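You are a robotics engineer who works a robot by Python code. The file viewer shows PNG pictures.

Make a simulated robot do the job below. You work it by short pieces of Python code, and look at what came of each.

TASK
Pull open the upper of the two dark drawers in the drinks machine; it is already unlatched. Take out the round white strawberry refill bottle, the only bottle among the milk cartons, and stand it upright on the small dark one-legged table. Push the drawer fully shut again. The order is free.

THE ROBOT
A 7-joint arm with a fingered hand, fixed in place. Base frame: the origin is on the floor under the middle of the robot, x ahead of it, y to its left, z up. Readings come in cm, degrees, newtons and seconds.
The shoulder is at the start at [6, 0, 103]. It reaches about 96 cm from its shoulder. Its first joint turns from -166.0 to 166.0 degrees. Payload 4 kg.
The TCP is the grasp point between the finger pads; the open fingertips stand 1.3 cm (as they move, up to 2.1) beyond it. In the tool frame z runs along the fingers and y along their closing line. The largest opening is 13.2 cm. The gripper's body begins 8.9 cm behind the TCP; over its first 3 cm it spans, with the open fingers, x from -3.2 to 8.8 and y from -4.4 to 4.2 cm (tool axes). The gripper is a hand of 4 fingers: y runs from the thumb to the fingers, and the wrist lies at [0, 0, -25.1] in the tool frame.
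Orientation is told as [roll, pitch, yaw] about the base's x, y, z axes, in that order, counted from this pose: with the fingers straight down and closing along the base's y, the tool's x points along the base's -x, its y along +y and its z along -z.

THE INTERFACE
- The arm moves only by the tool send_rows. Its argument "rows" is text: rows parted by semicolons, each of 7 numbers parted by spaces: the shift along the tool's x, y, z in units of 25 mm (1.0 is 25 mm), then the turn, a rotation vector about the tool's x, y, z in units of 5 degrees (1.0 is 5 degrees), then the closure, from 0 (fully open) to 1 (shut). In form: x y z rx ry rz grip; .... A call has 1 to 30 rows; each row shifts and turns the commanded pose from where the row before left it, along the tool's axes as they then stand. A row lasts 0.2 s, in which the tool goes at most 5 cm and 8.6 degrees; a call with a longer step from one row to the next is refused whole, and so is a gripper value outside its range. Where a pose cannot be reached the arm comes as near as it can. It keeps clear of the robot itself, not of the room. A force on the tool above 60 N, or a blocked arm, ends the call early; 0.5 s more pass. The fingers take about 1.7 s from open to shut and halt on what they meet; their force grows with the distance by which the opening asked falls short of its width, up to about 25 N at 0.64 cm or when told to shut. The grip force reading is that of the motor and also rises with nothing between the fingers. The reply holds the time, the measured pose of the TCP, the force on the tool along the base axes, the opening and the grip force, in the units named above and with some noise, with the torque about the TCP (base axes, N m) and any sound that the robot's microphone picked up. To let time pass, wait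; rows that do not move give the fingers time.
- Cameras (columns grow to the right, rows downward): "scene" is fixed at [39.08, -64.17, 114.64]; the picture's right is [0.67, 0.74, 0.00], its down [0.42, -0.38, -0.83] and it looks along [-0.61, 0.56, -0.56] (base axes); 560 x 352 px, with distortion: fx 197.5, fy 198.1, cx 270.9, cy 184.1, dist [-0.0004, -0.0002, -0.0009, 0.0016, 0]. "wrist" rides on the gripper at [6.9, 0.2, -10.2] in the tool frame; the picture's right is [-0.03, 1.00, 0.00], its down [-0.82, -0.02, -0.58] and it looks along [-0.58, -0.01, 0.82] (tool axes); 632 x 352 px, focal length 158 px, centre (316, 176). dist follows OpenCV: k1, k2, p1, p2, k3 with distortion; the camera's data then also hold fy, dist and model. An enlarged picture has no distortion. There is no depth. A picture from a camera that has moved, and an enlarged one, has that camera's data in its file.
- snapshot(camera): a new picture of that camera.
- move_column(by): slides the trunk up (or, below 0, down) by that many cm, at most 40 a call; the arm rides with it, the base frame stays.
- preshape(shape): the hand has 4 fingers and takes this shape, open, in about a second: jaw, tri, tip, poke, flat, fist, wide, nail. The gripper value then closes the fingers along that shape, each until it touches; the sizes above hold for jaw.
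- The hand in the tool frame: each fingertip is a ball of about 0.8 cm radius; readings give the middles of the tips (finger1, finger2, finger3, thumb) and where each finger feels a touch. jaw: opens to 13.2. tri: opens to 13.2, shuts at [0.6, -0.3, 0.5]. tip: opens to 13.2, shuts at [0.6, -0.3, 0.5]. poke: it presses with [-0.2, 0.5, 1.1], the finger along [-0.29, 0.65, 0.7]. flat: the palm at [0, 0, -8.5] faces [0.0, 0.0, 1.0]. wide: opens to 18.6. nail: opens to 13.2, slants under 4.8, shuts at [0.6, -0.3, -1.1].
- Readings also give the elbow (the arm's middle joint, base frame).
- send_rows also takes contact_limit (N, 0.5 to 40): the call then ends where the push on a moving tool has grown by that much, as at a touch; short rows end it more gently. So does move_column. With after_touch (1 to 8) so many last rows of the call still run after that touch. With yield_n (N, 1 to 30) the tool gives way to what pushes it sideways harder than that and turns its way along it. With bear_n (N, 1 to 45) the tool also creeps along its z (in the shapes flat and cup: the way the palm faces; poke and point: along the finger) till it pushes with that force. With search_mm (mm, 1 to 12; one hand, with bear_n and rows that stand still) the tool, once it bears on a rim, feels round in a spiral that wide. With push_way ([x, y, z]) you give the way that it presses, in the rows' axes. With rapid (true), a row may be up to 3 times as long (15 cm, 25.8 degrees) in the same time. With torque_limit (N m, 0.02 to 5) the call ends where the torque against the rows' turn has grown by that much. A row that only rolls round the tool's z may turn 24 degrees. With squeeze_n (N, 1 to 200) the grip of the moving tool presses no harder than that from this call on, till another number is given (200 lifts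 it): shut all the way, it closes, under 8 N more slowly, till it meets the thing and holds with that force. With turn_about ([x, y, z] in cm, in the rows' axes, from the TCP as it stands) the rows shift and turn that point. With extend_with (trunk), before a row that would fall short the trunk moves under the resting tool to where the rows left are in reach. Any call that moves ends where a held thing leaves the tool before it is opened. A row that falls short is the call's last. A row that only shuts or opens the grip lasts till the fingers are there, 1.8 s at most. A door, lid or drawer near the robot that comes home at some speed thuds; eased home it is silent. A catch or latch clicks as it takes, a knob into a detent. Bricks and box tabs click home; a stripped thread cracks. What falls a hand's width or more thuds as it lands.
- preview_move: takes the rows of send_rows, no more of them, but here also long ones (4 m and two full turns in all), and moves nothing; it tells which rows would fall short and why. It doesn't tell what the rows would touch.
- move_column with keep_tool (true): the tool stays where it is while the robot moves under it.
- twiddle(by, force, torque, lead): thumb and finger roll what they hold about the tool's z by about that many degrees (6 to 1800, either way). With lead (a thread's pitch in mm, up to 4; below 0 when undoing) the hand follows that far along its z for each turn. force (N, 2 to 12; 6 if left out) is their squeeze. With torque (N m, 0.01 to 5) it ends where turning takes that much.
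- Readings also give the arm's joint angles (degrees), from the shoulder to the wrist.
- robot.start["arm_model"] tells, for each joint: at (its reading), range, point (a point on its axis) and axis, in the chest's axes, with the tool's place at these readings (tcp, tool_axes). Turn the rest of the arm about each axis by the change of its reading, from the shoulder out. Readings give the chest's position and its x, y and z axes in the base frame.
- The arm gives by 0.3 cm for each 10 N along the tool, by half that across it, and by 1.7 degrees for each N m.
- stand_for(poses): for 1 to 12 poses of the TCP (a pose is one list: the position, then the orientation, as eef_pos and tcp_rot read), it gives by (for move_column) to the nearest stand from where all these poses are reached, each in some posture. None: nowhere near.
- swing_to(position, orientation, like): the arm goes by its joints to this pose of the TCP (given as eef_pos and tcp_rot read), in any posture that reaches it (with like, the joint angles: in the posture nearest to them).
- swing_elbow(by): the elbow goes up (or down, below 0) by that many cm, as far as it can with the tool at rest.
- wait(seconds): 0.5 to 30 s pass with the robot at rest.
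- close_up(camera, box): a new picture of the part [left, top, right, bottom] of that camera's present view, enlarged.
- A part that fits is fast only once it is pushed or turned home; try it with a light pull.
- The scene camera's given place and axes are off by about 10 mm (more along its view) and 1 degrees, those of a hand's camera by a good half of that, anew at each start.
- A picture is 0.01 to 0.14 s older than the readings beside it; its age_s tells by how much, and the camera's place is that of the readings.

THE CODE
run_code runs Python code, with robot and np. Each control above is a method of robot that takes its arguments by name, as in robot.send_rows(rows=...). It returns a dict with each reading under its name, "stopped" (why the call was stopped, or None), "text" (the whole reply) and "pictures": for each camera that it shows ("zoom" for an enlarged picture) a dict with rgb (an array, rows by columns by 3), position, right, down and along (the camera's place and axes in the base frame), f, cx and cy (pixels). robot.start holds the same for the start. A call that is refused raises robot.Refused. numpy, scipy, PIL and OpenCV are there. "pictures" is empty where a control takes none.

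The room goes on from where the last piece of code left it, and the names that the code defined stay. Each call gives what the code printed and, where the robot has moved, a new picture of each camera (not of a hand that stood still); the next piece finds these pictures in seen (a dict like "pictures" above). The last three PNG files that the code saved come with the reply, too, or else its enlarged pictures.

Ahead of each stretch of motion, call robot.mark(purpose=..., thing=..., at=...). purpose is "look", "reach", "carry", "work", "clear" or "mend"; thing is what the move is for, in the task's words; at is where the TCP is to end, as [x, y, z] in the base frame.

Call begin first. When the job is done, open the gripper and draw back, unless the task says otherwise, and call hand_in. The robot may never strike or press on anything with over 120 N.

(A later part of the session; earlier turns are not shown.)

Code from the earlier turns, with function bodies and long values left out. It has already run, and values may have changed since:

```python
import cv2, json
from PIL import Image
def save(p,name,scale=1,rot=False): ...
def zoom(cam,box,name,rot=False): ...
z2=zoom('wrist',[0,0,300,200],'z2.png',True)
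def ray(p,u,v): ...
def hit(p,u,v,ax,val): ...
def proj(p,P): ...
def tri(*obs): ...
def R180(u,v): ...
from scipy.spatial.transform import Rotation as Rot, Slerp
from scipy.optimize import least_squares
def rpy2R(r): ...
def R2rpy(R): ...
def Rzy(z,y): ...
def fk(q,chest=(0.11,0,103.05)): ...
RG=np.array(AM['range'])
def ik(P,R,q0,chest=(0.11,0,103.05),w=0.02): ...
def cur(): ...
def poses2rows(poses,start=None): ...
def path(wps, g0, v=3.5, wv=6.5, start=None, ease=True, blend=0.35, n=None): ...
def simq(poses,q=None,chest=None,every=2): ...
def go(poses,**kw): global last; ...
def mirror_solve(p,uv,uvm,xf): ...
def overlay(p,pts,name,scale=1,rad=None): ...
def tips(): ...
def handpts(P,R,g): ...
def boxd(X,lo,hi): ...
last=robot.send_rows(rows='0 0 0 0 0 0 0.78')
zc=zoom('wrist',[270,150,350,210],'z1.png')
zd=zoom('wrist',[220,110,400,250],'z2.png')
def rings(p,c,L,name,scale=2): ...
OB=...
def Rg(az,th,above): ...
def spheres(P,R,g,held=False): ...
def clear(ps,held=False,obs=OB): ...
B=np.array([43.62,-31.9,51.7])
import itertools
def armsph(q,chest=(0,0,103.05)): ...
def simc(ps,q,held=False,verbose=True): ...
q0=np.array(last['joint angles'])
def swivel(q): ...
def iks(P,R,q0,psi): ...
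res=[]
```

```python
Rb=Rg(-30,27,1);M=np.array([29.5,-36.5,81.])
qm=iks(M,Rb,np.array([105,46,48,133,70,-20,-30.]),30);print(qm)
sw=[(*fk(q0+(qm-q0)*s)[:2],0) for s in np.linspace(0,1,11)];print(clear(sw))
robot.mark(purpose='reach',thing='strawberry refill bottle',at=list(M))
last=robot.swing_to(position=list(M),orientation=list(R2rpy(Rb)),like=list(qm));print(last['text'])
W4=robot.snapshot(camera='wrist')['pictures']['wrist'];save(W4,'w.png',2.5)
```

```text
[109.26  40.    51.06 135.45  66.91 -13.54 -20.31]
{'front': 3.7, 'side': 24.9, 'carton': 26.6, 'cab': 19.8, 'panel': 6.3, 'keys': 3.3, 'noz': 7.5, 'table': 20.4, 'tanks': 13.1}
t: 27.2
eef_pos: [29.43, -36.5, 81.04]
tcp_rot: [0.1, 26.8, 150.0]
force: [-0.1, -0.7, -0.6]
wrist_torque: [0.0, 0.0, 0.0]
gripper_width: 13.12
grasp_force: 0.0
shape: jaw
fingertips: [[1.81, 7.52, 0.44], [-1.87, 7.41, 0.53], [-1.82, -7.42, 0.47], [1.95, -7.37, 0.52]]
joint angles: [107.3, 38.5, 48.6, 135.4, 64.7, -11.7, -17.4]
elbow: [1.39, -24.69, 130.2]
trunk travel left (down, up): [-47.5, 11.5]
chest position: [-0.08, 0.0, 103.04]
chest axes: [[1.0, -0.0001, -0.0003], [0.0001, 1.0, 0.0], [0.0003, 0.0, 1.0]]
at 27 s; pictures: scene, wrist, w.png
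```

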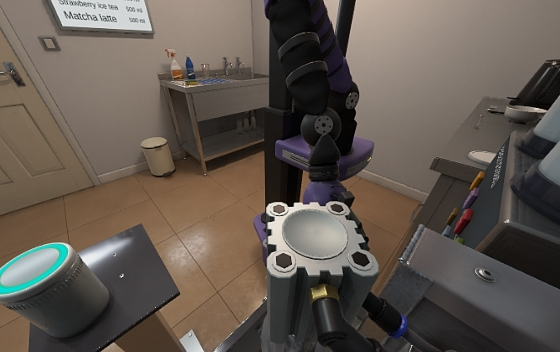

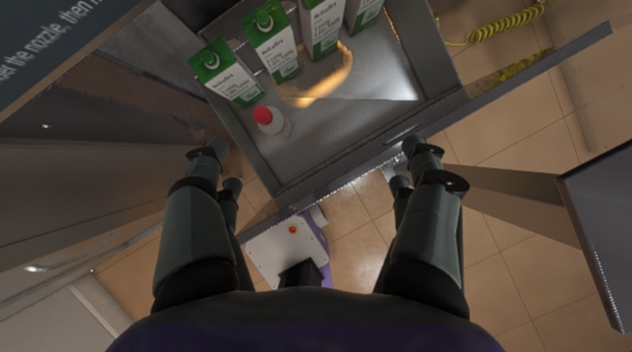

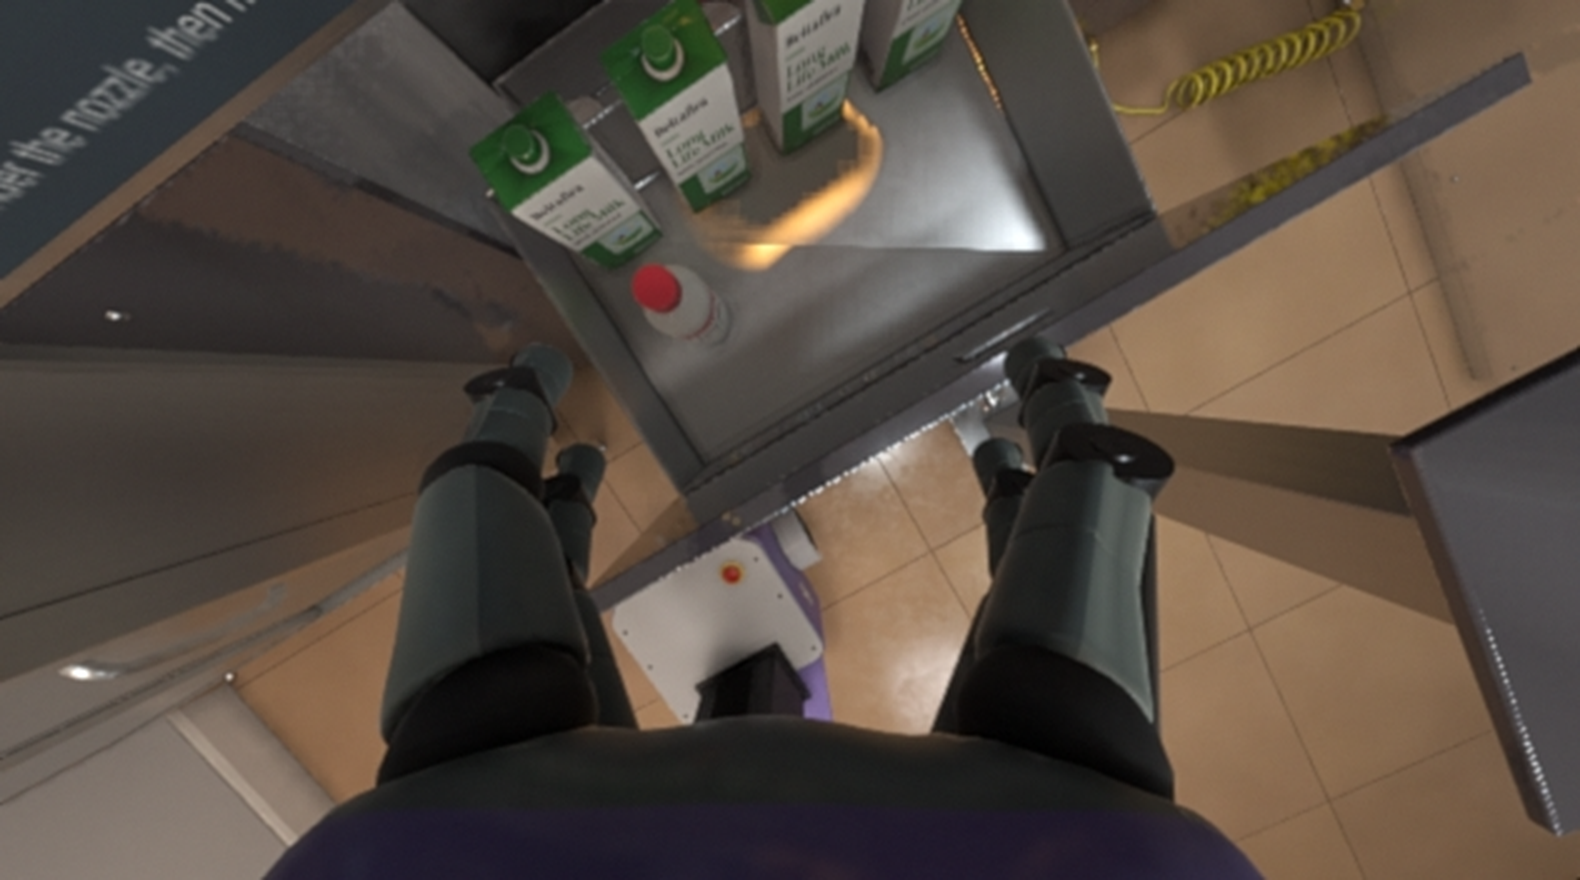

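```python
zf=zoom('wrist',[235,90,315,150],'z1.png')
def capc(p):
    a=p['rgb'].astype(int);m=((a[...,0]>1.9*a[...,1])&(a[...,0]>95)).astype(np.uint8)
    n,l,st,ce=cv2.connectedComponentsWithStats(m);i=1+np.argmax(st[1:,4]);return ce[i],st[i]
print(capc(zf),capc(zc))
print('cap',tri((zc,232,223),(zf,*capc(zf)[0])))
# drawer front's outer top edge as a line along y
def line_y(obs):
    A=[];b=[]
    for p,u,v in obs:
        o,d=ray(p,u,v);n=np.array([d[2],-d[0]]);n/=np.linalg.norm(n);A.append(n);b.append(n@o[[0,2]])
    return np.linalg.lstsq(np.array(A),np.array(b),rcond=None)[0]
print('front outer',line_y([(zd,495,150),(zd,449,350),(W4,880/2.5,456/2.5),(W4,790/2.5,503/2.5)]))
rings(zf,(43.62,-31.9),[(58.44,1.8),(53,3.2),(38,3.2)],'z1.png')
q0=np.array(last['joint angles'])
pre=B-11*Rb[:,2]
for mid in ([34,-33,72],[34,-32,74],[35,-32,72]):
    ps=path([(mid,Rb,.28),(pre,Rb,.28),(B,Rb,.28)],0,v=3);q=simc(ps,q0)
```

```text
(array([237.88, 145.48]), array([ 188,   92,  102,  110, 8570], dtype=int32)) (array([231.23, 223.95]), array([ 196,  186,   71,   77, 4180], dtype=int32))
cap (array([ 44.32, -31.16,  57.01]), [0.09, 0.09])
front outer [24.56 69.88]
   q [ 85.  95.  44. 107.  30. -42.  -1.] elb [ 12. -36.  97.] arm {'front': 2.8, 'panel': 5.6, 'keys': 4.3, 'err': 0} hand {'front': 2.4, 'side': 2.6, 'panel': 3.2, 'keys': 2.0}
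   q [ 85.  95.  44. 107.  30. -42.  -0.] elb [ 12. -36.  97.] arm {'front': 2.8, 'panel': 5.6, 'keys': 4.3, 'err': 0} hand {'front': 2.8, 'side': 2.6, 'panel': 3.0, 'keys': 1.5}
   q [ 85.  95.  44. 107.  30. -42.  -0.] elb [ 12. -36.  97.] arm {'front': 2.8, 'panel': 5.6, 'keys': 4.3, 'err': 0} hand {'front': 2.8, 'side': 2.6, 'panel': 3.0, 'keys': 1.4}
at 27 s; pictures: z1.png
```

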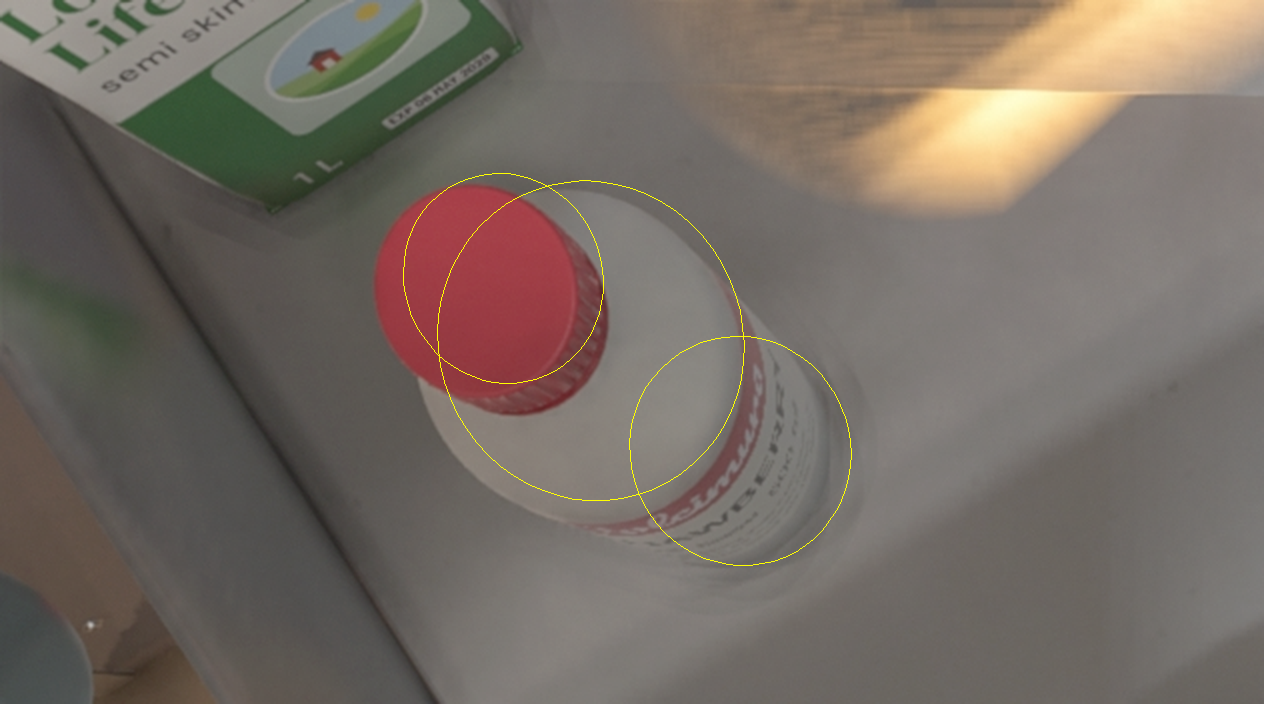

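```python
B=np.array([44.0,-31.5,51.0]);pre=B-11*Rb[:,2]
OB['front']=([24.3,-79,35],[26.2,-18.5,69.6])
ps=path([([33.6,-33,72],Rb,.25),(pre,Rb,.25)],0.05,v=2.6,blend=.45);simc(ps,q0)
robot.mark(purpose='reach',thing='strawberry refill bottle',at=list(pre))
go(ps)
W5=robot.snapshot(camera='wrist')['pictures']['wrist'];save(W5,'w.png',2.5)
```

```text
q [ 92.  85.  48. 126.  33. -49.   2.] elb [  8. -37. 104.] arm {'panel': 7.8, 'keys': 4.8, 'err': 0} hand {'front': 2.0, 'panel': 3.3, 'keys': 2.3}
t: 30.1
eef_pos: [39.93, -29.16, 60.94]
tcp_rot: [0.1, 27.2, 150.0]
force: [-0.2, 0.2, 1.1]
wrist_torque: [-0.02, -0.02, 0.0]
gripper_width: 9.51
grasp_force: 0.1
shape: jaw
fingertips: [[1.76, 5.8, 0.5], [-1.79, 5.64, 0.47], [-1.79, -5.66, 0.44], [1.73, -5.67, 0.49]]
joint angles: [91.1, 84.9, 47.8, 125.2, 32.2, -48.9, 2.1]
elbow: [8.13, -36.77, 104.04]
joints allow a turn about the tool's z of: [210.0, -360.0]
trunk travel left (down, up): [-47.5, 11.5]
chest position: [0.01, -0.01, 103.34]
chest axes: [[1.0, -0.0001, 0.0], [0.0001, 1.0, 0.0001], [0.0, -0.0001, 1.0]]
at 30 s; pictures: scene, wrist, w.png
```

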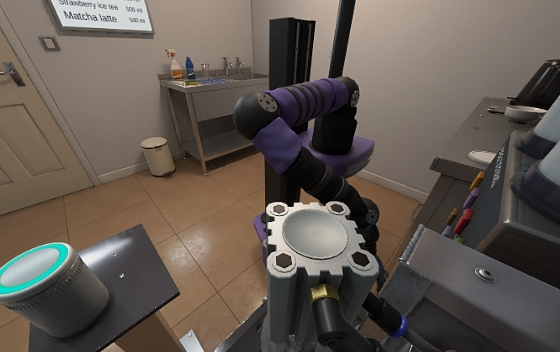

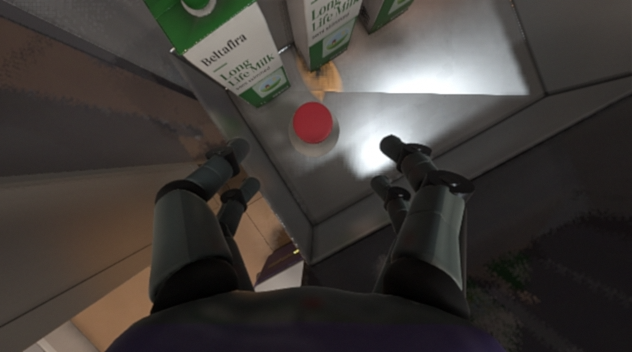

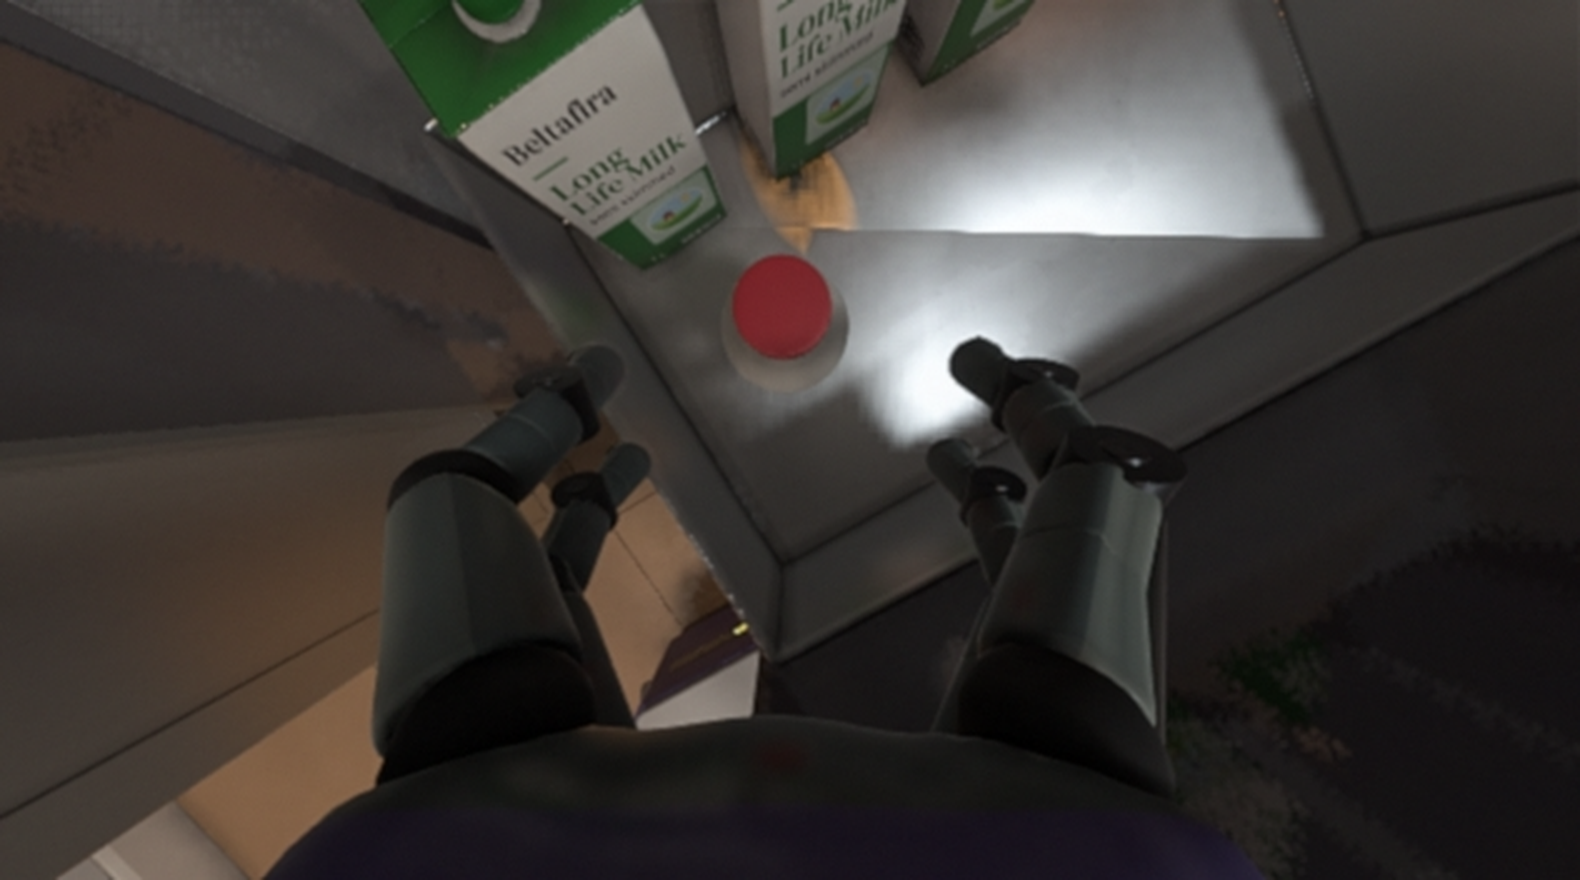

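```python
zg=zoom('wrist',[265,90,365,170],'z1.png')
def capfit(p,thr=95):
    a=p['rgb'].astype(int);m=((a[...,0]>1.9*a[...,1])&(a[...,0]>thr)).astype(np.uint8)
    n,l,st,ce=cv2.connectedComponentsWithStats(m);i=1+np.argmax(st[1:,4]);return ce[i],st[i]
c,st=capfit(zg,70);print(c,st)
X,e=tri((zg,*c),(zf,*capc(zf)[0]));print('cap',X,e)
print('all3',tri((zg,*c),(zf,*capc(zf)[0]),(zc,232,223)))
for p,w in ((zg,st[2]),(zf,102)): print('dia',w/p['f']*((X-p['position'])@p['along']))
print('carton corner',tri((zf,272/2,211/2),(W5,645/2.5,269/2.5)),tri((zf,521/2,48/2),(W5,723/2.5,215/2.5)))
rings(zg,X[:2],[(X[2],1.8),(X[2]-5.5,3.2)],'z1.png')
print([proj(W5,t).round(1) for t in tips()])
```

```text
[305.88 142.35] [  219    52   175   183 24930]
cap [ 43.88 -31.18  57.76] [0.1, 0.1]
all3 (array([ 44.05, -31.24,  57.38]), [0.21, 0.07, 0.2])
dia 3.719347687159526
dia 3.7379279075958305
carton corner (array([ 55.09, -24.6 ,  40.09]), [0.06, 0.06]) (array([ 57.19, -32.37,  35.39]), [0.02, 0.02])
[array([394.6, 146.7]), array([382., 185.]), array([251.3, 187.8]), array([239. , 150.7])]
at 30 s; pictures: z1.png
```

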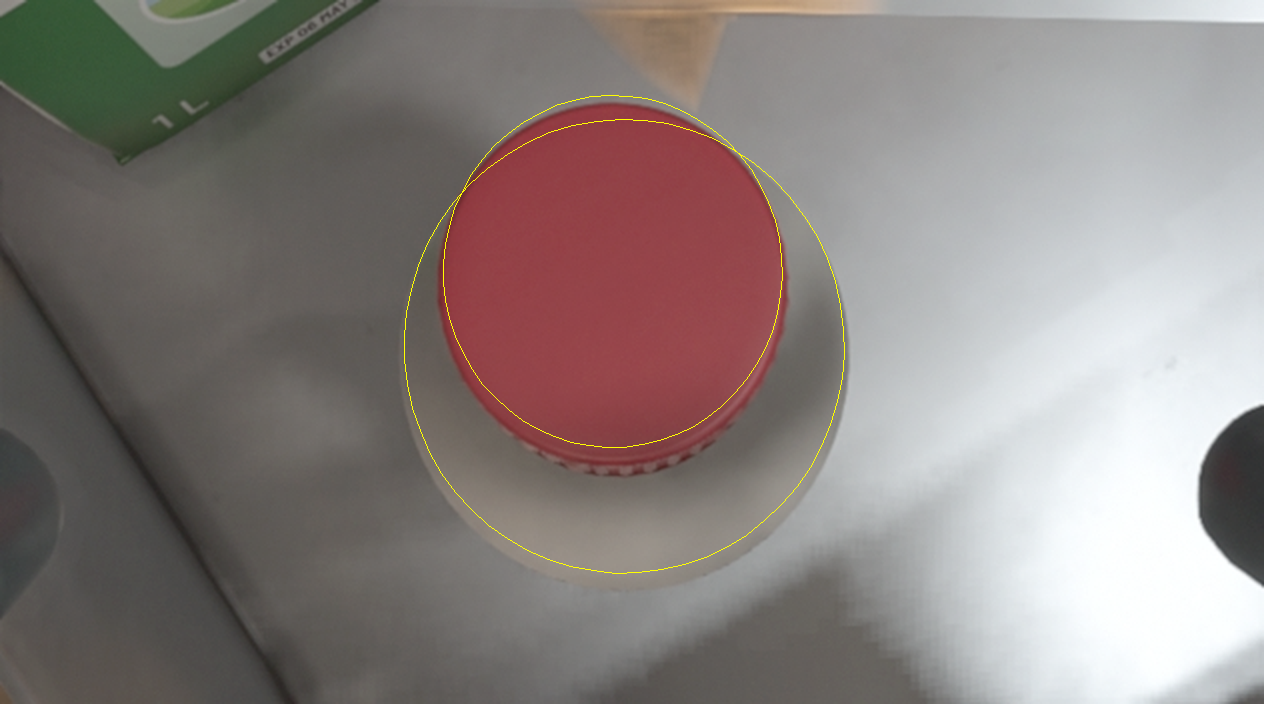

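```python
B=np.array([43.45,-31.2,50.9])
robot.mark(purpose='reach',thing='strawberry refill bottle',at=list(B))
ps=path([(B,Rb,.28)],.25,v=2.0)
go(ps)
last=robot.send_rows(rows='0 0 0 0 0 0 1');print(last['text'])
```

```text
t: 32.2
eef_pos: [43.28, -31.07, 50.81]
tcp_rot: [0.1, 27.2, 149.9]
force: [-0.5, -0.4, 1.0]
wrist_torque: [0.0, 0.01, -0.03]
gripper_width: 9.52
grasp_force: 0.1
shape: jaw
fingertips: [[1.86, 5.47, 0.52], [-1.81, 5.66, 0.48], [-1.77, -5.54, 0.47], [1.85, -5.66, 0.48]]
joint angles: [85.1, 97.6, 43.6, 106.3, 27.3, -43.1, 0.1]
elbow: [11.61, -36.14, 95.96]
joints allow a turn about the tool's z of: [200.0, -360.0]
trunk travel left (down, up): [-47.9, 11.1]
chest position: [0.02, -0.01, 103.39]
chest axes: [[1.0, -0.0001, -0.0001], [0.0001, 1.0, 0.0001], [0.0001, -0.0001, 1.0]]
t: 34.3
eef_pos: [43.25, -31.05, 50.78]
tcp_rot: [0.0, 27.1, 149.9]
force: [-0.2, 0.2, -0.6]
mean force: [0.14, -0.04, 0.12]
wrist_torque: [0.09, 0.1, -0.03]
gripper_width: 5.33
grasp_force: 25.3
shape: jaw
fingertips: [[1.82, 3.25, 0.56], [-1.85, 3.35, 0.41], [-1.84, -3.47, 0.45], [1.92, -3.44, 0.55]]
touch: [[1.72, 2.99, 0.46], [-1.54, 2.97, 0.6], [-1.65, -3.02, 0.63], [1.65, -3.16, 0.14]]
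joint angles: [85.1, 97.6, 43.6, 106.3, 27.5, -43.1, 0.1]
elbow: [11.8, -35.97, 95.89]
joints allow a turn about the tool's z of: [200.0, -360.0]
trunk travel left (down, up): [-47.9, 11.1]
chest position: [0.03, -0.01, 103.39]
chest axes: [[1.0, -0.0001, -0.0001], [0.0001, 1.0, 0.0001], [0.0001, -0.0001, 1.0]]
at 34 s; pictures: scene, wrist
```

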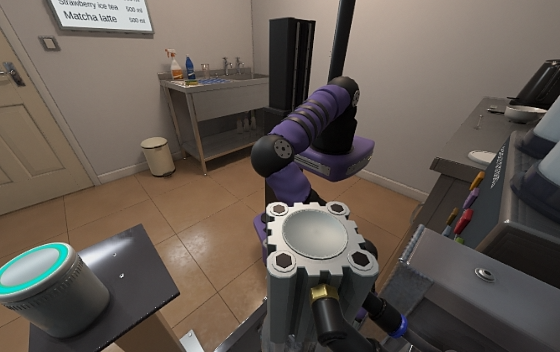

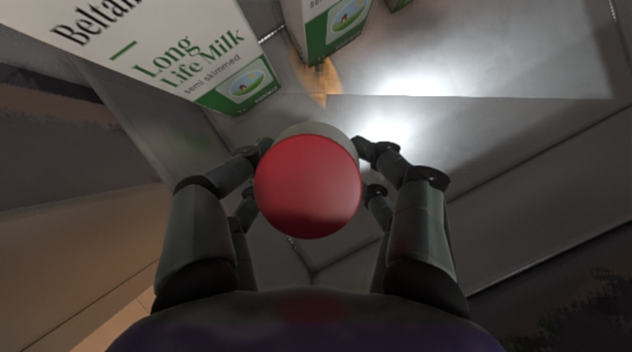

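```python
q0=np.array(last['joint angles']);Bg,Rb=cur()
OB['speaker']=([-3.3,-84.3,72],[6.3,-74.7,87.2])
def turn(a): return Rot.from_euler('z',a,degrees=True).as_matrix()@Rb
T=np.array([-8.7,-71.3,89.5])
wp=[(Bg+[0,0,4],Rb,1),([35.2,-35,68.5],Rb,1),([32.8,-39,77],Rb,1),([32.5,-40,92],Rb,1),([14,-49,93],turn(-25),1),([-8,-62,92.5],turn(-58),1),(T,turn(-65),1)]
ps=path(wp,1,v=3.6,wv=6);print(len(ps))
def spheres(P,R,g,held=False):
    h=3.4 if held else 0.8+6.6*(1-g);k=max(h+1.3,5.6 if held else 5)
    L=[[sx*1.8,sy*h,.5,.9] for sx in(1,-1) for sy in(1,-1)]+[[sx*1.8,sy*k,-3,1.2] for sx in(1,-1) for sy in(1,-1)]+[[sx*1.8,sy*3.2,-8,1.4] for sx in(1,-1) for sy in(1,-1)]
    L+=[[7.4,0,-11,2],[6.5,0,-14,1.5],[0,0,-12.5,4.6],[0,0,-17,3.8],[0,0,-21,4.5],[0,0,-25.1,6]]
    L=np.array(L);X=P+L[:,:3]@R.T;r=L[:,3]
    if held:
        X=np.vstack([X,[P+[0,0,dz] for dz in(-11.2,-8,-4,0,5)]]);r=np.r_[r,[3.3]*4,2.3]
    return X,r
simc(ps,q0,True);simq(ps,q0,every=2)
print(robot.preview_move(rows=poses2rows(ps[:30]))['text'])
```

```text
31
   q [ 88.  53. -28.  69.  40.  40.  58.] elb [  5. -31. 123.] arm {'front': 2.5, 'panel': 5.0, 'keys': 3.8, 'err': np.float64(0.2)} hand {'front': 2.6, 'side': 2.9, 'panel': 3.6, 'keys': 2.3, 'table': 2.6, 'speaker': 2.8}
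0 [ 43.25 -31.05  52.  ] [ 86.  96.  44. 108.  28. -44.   0.] e0.00 elb [ 11. -36.  97.] wr [ 33. -25.  74.]
2 [ 41.72 -31.8   57.39] [ 89.  88.  46. 116.  33. -44.  -0.] e0.01 elb [ 10. -37. 102.] wr [ 32. -26.  80.]
4 [ 38.31 -33.48  63.21] [ 94.  78.  47. 124.  37. -41.  -2.] e0.01 elb [  6. -37. 108.] wr [ 28. -28.  86.]
6 [ 35.18 -35.35  69.07] [100.  67.  49. 129.  43. -34.  -4.] e0.02 elb [  3. -35. 116.] wr [ 25. -30.  91.]
8 [ 33.35 -38.08  75.15] [101.  53.  47. 129.  53. -22. -10.] e0.04 elb [  3. -31. 123.] wr [ 23. -32.  98.]
10 [ 32.7  -39.32  81.81] [ 92.  35.  34. 128.  66.  -3. -13.] e0.16 elb [  7. -24. 132.] wr [ 23. -33. 104.]
12 [ 32.4  -39.85  88.56] [ 72.  21.  10. 126.  50.  15.   9.] e0.11 elb [ 12. -16. 137.] wr [ 22. -34. 111.]
14 [ 29.09 -41.65  92.07] [ 71.  16.   2. 125.  43.  21.  18.] e0.02 elb [ 11. -13. 138.] wr [ 20. -35. 114.]
16 [ 22.96 -44.64  92.52] [ 76.  16.  -2. 124.  43.  22.  18.] e0.00 elb [  9. -13. 138.] wr [ 15. -37. 115.]
18 [ 16.74 -47.72  92.81] [ 80.  17.  -5. 122.  43.  24.  19.] e0.00 elb [  8. -14. 138.] wr [ 10. -39. 115.]
20 [ 10.64 -51.02  92.9 ] [ 83.  20. -10. 118.  43.  25.  22.] e0.01 elb [  7. -16. 137.] wr [  5. -41. 115.]
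22 [  4.64 -54.53  92.79] [ 86.  24. -14. 112.  43.  27.  26.] e0.01 elb [  6. -18. 136.] wr [  1. -44. 115.]
24 [ -1.33 -58.06  92.65] [ 88.  29. -18. 104.  42.  29.  32.] e0.01 elb [  6. -21. 134.] wr [ -4. -47. 115.]
26 [ -6.92 -61.82  92.37] [ 89.  36. -23.  94.  42.  33.  40.] e0.02 elb [  5. -24. 131.] wr [ -8. -50. 115.]
28 [ -8.44 -67.84  90.62] [ 88.  46. -26.  79.  41.  37.  51.] e0.03 elb [  5. -29. 127.] wr [ -8. -56. 113.]
30 [ -8.7 -71.3  89.5] [ 88.  53. -28.  69.  41.  40.  58.] e0.01 elb [  5. -31. 123.] wr [ -8. -60. 112.]
every row is in reach
fingertips at the last pose, as now bent (base frame): [[-11.8, -72.0, 90.0], [-11.7, -68.8, 88.4], [-4.8, -69.3, 88.4], [-5.0, -72.6, 90.1]]
at 34 s; pictures: scene, wrist
```

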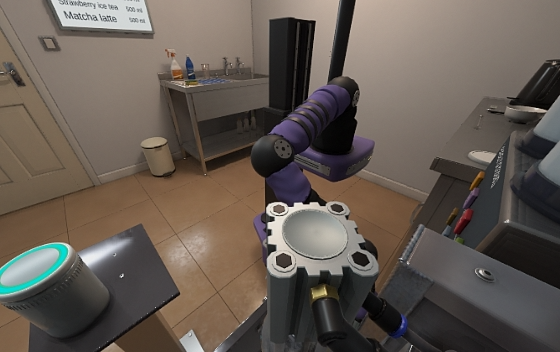

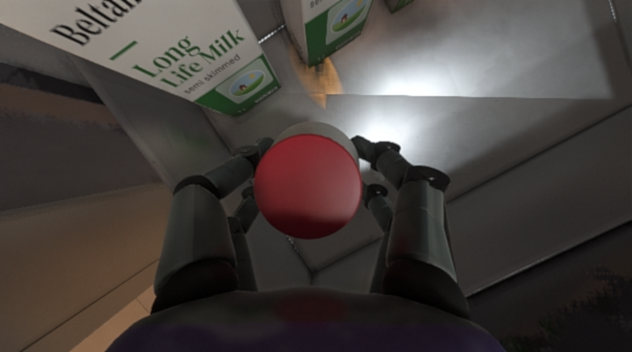

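```python
Wg=seen['wrist']
ps=path([(Bg+[0,0,4],Rb,1),([35.0,-35,68.5],Rb,1),([32.7,-39,77],Rb,1),([32.3,-40,90],Rb,1)],1,v=2.6);print(len(ps))
robot.mark(purpose='carry',thing='strawberry refill bottle',at=[32.3,-40,90])
go(ps)
W6=robot.snapshot(camera='wrist')['pictures']['wrist'];print(capfit(Wg,50),capfit(W6,50))
```

```text
19
t: 38.6
eef_pos: [32.41, -40.25, 89.83]
tcp_rot: [-0.2, 26.9, 149.9]
force: [0.0, 0.2, -4.9]
wrist_torque: [-0.01, 0.02, -0.03]
gripper_width: 5.25
grasp_force: 24.9
shape: jaw
fingertips: [[1.82, 3.25, 0.56], [-1.85, 3.35, 0.41], [-1.79, -3.3, 0.54], [1.91, -3.36, 0.37]]
touch: [[1.71, 2.89, 0.33], [-1.6, 3.08, 0.58], [-1.64, -2.96, 0.55], [1.71, -3.02, -0.01]]
joint angles: [62.1, 19.9, -2.8, 124.6, 52.4, 20.5, 8.0]
elbow: [13.57, -14.18, 137.16]
joints allow a turn about the tool's z of: [180.0, -290.0]
trunk travel left (down, up): [-47.9, 11.1]
chest position: [0.06, -0.08, 103.61]
chest axes: [[1.0, -0.0001, -0.0003], [0.0001, 1.0, 0.0003], [0.0003, -0.0003, 1.0]]
(array([300.03, 177.41]), array([ 254,  134,  108,   92, 6425], dtype=int32)) (array([302.69, 188.8 ]), array([ 257,  145,  104,   89, 5784], dtype=int32))
at 39 s; pictures: scene, wrist
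```

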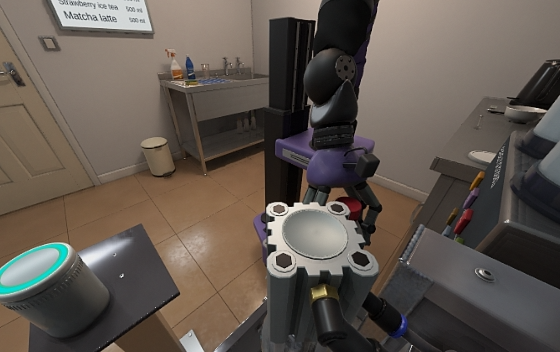

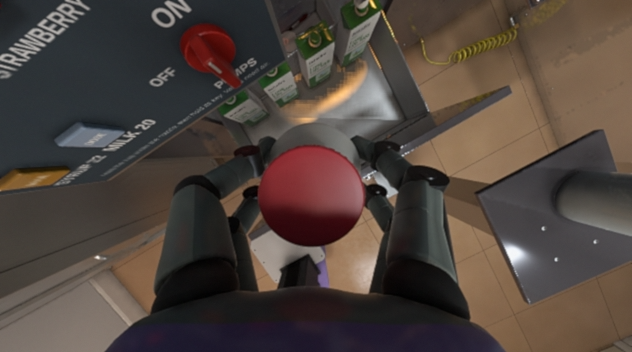

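```python
T=np.array([-8.7,-71.0,89.3])
ps=path([([26,-43,92],turn(-6),1),([13,-49,92.5],turn(-27),1),([-8,-61,92],turn(-58),1),(T,turn(-65),1)],1,v=3.8,wv=6,blend=.45)
simc(ps,np.array(last['joint angles']),True)
robot.mark(purpose='carry',thing='strawberry refill bottle',at=list(T))
go(ps)
zh=zoom('scene',[30,130,200,300],'z1.png')
save(zh,'z1.png',2)
```

```text
q [ 85.  54. -35.  70.  48.  42.  54.] elb [  7. -32. 122.] arm {'err': 0} hand {'keys': 4.9, 'table': 2.4, 'speaker': 2.8}
t: 42.5
eef_pos: [-8.85, -71.0, 89.27]
tcp_rot: [-0.4, 27.2, 84.6]
force: [0.3, 0.5, -4.9]
wrist_torque: [0.07, 0.0, 0.01]
gripper_width: 5.27
grasp_force: 25.1
shape: jaw
fingertips: [[1.82, 3.25, 0.56], [-1.85, 3.35, 0.41], [-1.79, -3.3, 0.54], [1.91, -3.36, 0.37]]
touch: [[1.67, 2.87, 0.39], [-1.56, 3.03, 0.6], [-1.73, -3.03, 0.5], [1.78, -3.12, 0.05]]
joint angles: [85.3, 53.7, -33.9, 69.9, 47.4, 41.5, 53.8]
elbow: [6.53, -31.93, 122.76]
joints allow a turn about the tool's z of: [130.0, -280.0]
trunk travel left (down, up): [-47.9, 11.1]
chest position: [0.0, 0.03, 103.37]
chest axes: [[1.0, -0.0001, 0.0], [0.0001, 1.0, 0.0003], [0.0, -0.0003, 1.0]]
at 42 s; pictures: scene, wrist, z1.png
```

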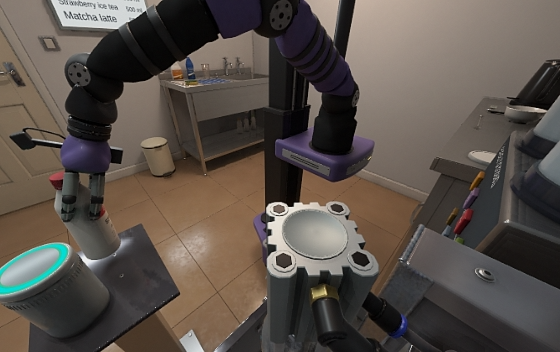

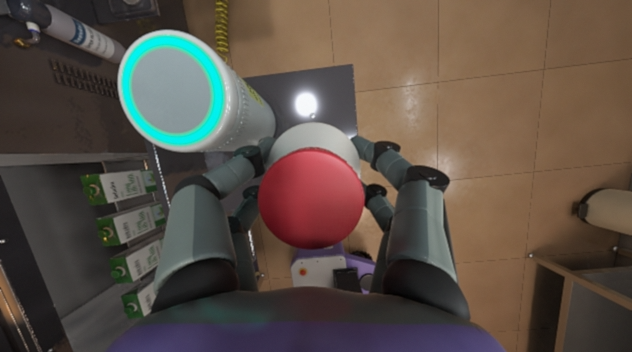

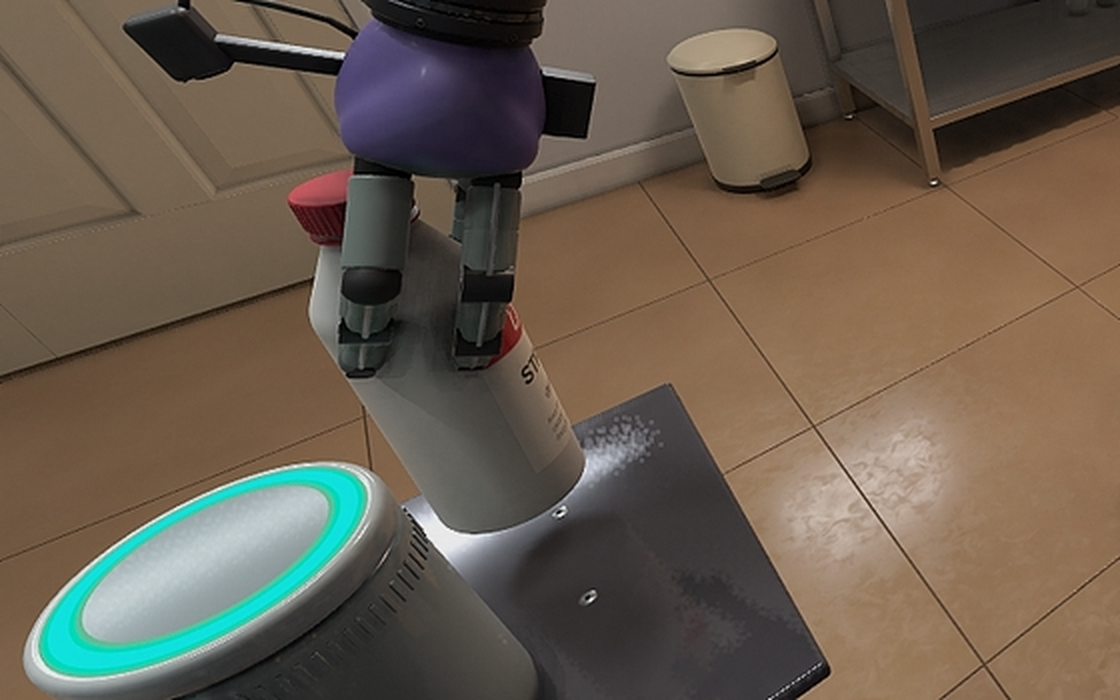

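```python
def edge_n(p,a,b):
    d1=ray(p,*a)[1];d2=ray(p,*b)[1];n=np.cross(d1,d2);return n/np.linalg.norm(n)
zi=zoom('scene',[45,165,145,275],'z1.png');save(zi,'z1.png',3)
nL=edge_n(zh,(350/2,378/2),(440/2,520/2));nR=edge_n(zh,(530/2,342/2),(583/2,450/2))
print(nL,nR,np.degrees(np.arcsin(nL[2])),np.degrees(np.arcsin(nR[2])))
# verticals for reference: speaker side
nS=edge_n(zh,(410/2,520/2),(530/2,660/2));print(nS,np.degrees(np.arcsin(nS[2])))
W7=seen['wrist']
def circ(p,name):
    im=Image.fromarray(p['rgb'][100:270,230:400]);return np.array(im.resize((680,680),Image.LANCZOS).point(lambda v:int(255*(v/255)**.6)))
Image.fromarray(np.hstack([circ(Wg,''),circ(W7,'')])).save('z2.png')
print('screws',tri((zh,560/2,512/2),(z2,*R180(331,220))),tri((zh,588/2,597/2),(z2,*R180(295,143))))
for uv in ((544,228),(557,259),(597,241),(477,195),(528,303),(602,131)): print(uv,hit(W6,*uv,2,72.4))
```

```text
[ 0.18 -0.98  0.08] [ 0.06 -1.    0.07] 4.85112380004668 4.23202076984892
[ 0.26 -0.97  0.01] 0.7508426599990654
screws (array([ -9.3 , -72.01,  72.4 ]), [0.45, 0.45]) (array([ -1.71, -71.85,  72.62]), [0.45, 0.45])
(544, 228) [ -1.48 -71.47  72.4 ]
(557, 259) [ -9.12 -71.4   72.4 ]
(597, 241) [ -9.26 -79.28  72.4 ]
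(477, 195) [ 11.28 -63.04  72.4 ]
(528, 303) [-15.89 -62.91  72.4 ]
(602, 131) [ 10.95 -86.37  72.4 ]
at 42 s; pictures: z1.png, z2.png
```

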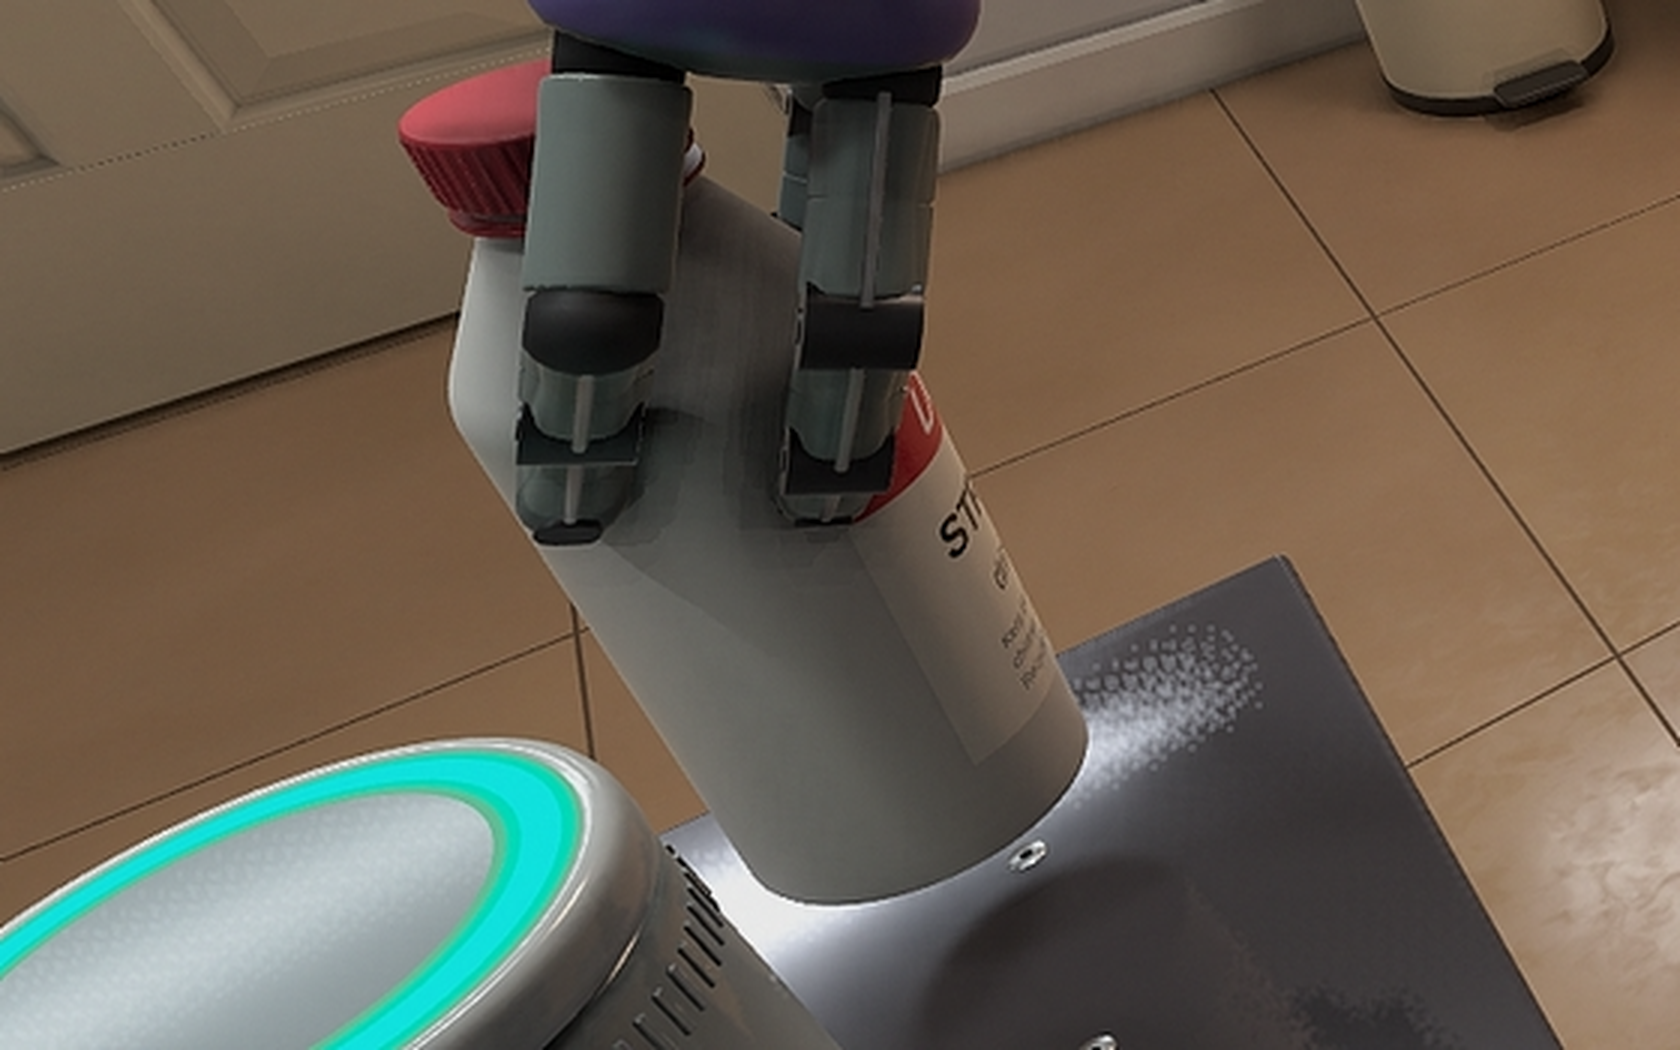

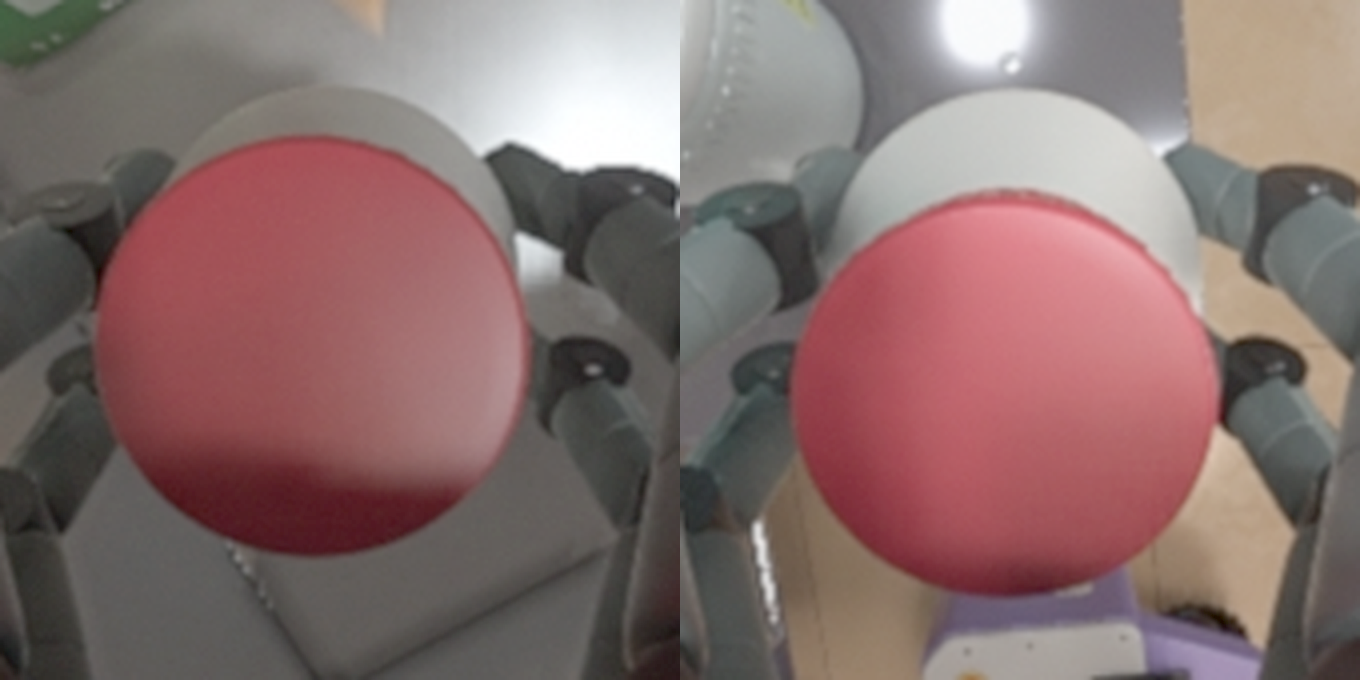

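```python
P,R=cur();Rp=Rot.from_euler('x',4.2,degrees=True).as_matrix()@R
A=np.array([-5.7,-69.6,87.3])
ps=path([(A,Rp,1)],1,v=.7,ease=False)+[(A-[0,0,d],Rp,1) for d in np.arange(.2,3.3,.2)]
print(len(ps))
robot.mark(purpose='carry',thing='strawberry refill bottle',at=[-5.7,-69.6,85.8])
go(ps,contact_limit=4)
zi=zoom('scene',[45,175,165,300],'z1.png');save(zi,'z1.png',2.5)
```

```text
22
t: 46.2
eef_pos: [-5.56, -69.58, 86.2]
tcp_rot: [0.3, 22.8, 85.2]
force: [-0.2, 0.2, -3.5]
wrist_torque: [-0.01, -0.01, -0.01]
gripper_width: 5.22
grasp_force: 24.8
shape: jaw
fingertips: [[1.82, 3.25, 0.56], [-1.85, 3.35, 0.41], [-1.82, -3.44, 0.41], [1.91, -3.36, 0.37]]
touch: [[1.73, 2.88, 0.46], [-1.58, 3.05, 0.63], [-1.7, -3.0, 0.5], [1.79, -3.08, -0.01]]
joint angles: [81.3, 55.1, -34.8, 72.4, 45.7, 41.7, 56.9]
elbow: [8.8, -31.75, 121.8]
joints allow a turn about the tool's z of: [120.0, -290.0]
trunk travel left (down, up): [-48.0, 11.0]
chest position: [0.01, 0.02, 103.37]
chest axes: [[1.0, -0.0001, -0.0001], [0.0001, 1.0, 0.0004], [0.0001, -0.0004, 1.0]]
stopped in row 14: the force on the tool changed by as much as was asked; the commanded pose now lies on the row's line, as far along as the tool got
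at 46 s; pictures: scene, wrist, z1.png
```

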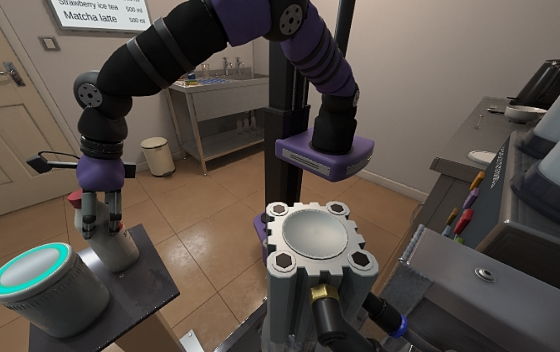

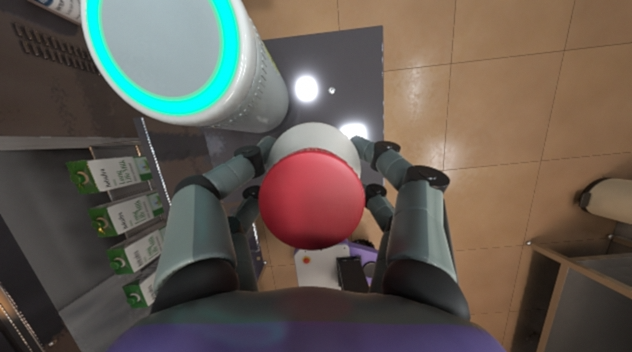

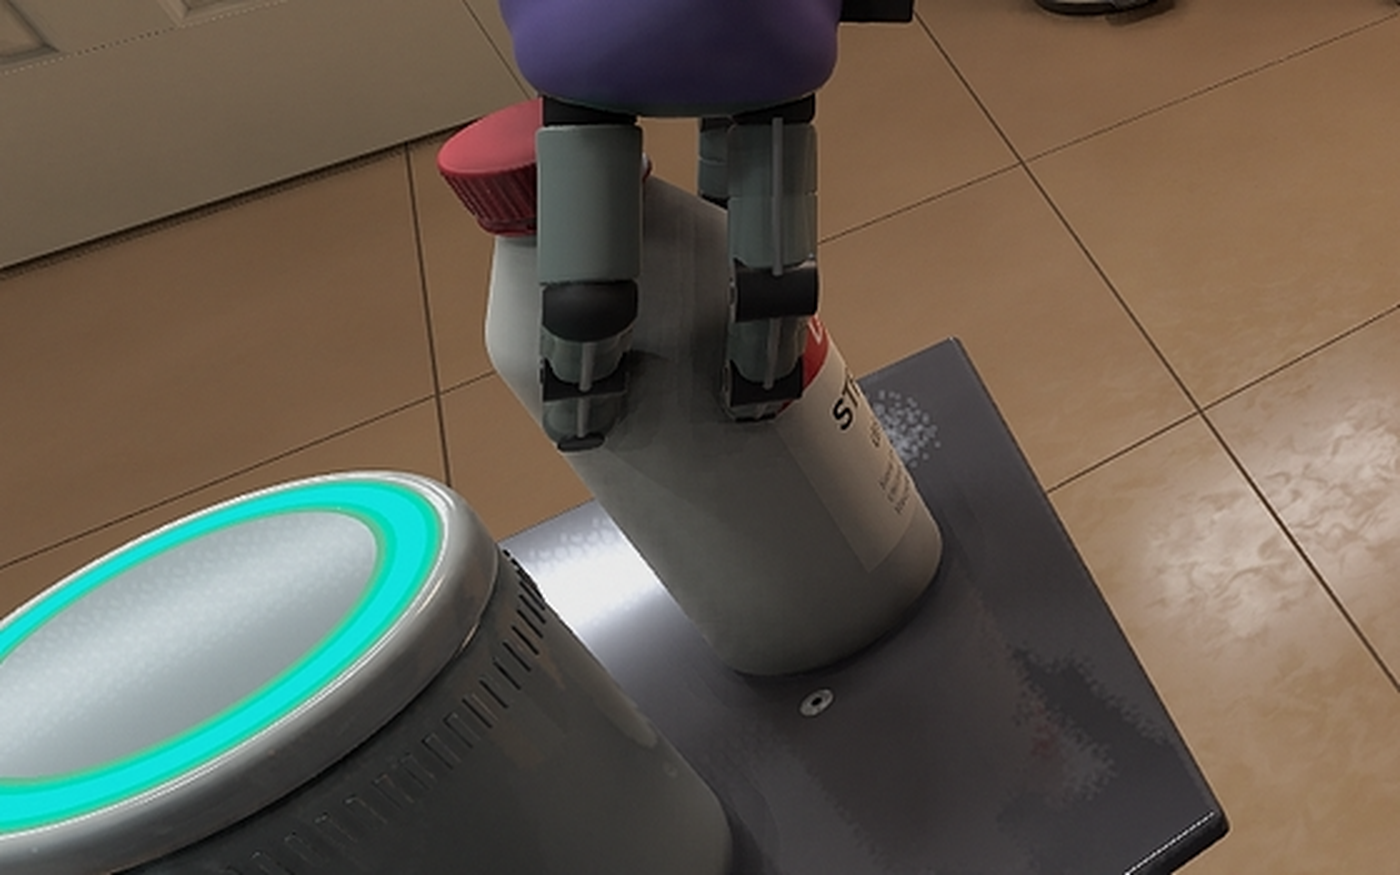

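```python
nL=edge_n(zi,(570/2.5,456/2.5),(715/2.5,650/2.5));nR=edge_n(zi,(840/2.5,352/2.5),(935/2.5,522/2.5))
print(np.degrees(np.arcsin(nL[2])),np.degrees(np.arcsin(nR[2])))
P,R=cur()
robot.mark(purpose='clear',thing='strawberry refill bottle',at=list(P))
go([(P-[0,0,.12],R,1),(P-[0,0,.12],R,1),(P-[0,0,.12],R,.3)])
```

```text
1.1590483504664897 0.9986836051881514
t: 48.2
eef_pos: [-5.5, -69.46, 85.93]
tcp_rot: [0.4, 23.0, 85.1]
force: [-0.1, 0.0, 0.4]
mean force: [0.17, 0.08, 0.37]
wrist_torque: [-0.02, -0.01, 0.01]
gripper_width: 9.17
grasp_force: 0.1
shape: jaw
fingertips: [[1.79, 5.43, 0.53], [-1.78, 5.44, 0.55], [-1.87, -5.43, 0.48], [1.76, -5.43, 0.51]]
joint angles: [81.4, 55.2, -34.6, 72.6, 45.8, 41.3, 56.7]
elbow: [8.66, -32.08, 122.05]
joints allow a turn about the tool's z of: [120.0, -290.0]
trunk travel left (down, up): [-48.0, 11.0]
chest position: [0.01, 0.05, 103.37]
chest axes: [[1.0, -0.0001, -0.0001], [0.0001, 1.0, 0.0001], [0.0001, -0.0001, 1.0]]
at 48 s; pictures: scene, wrist
```

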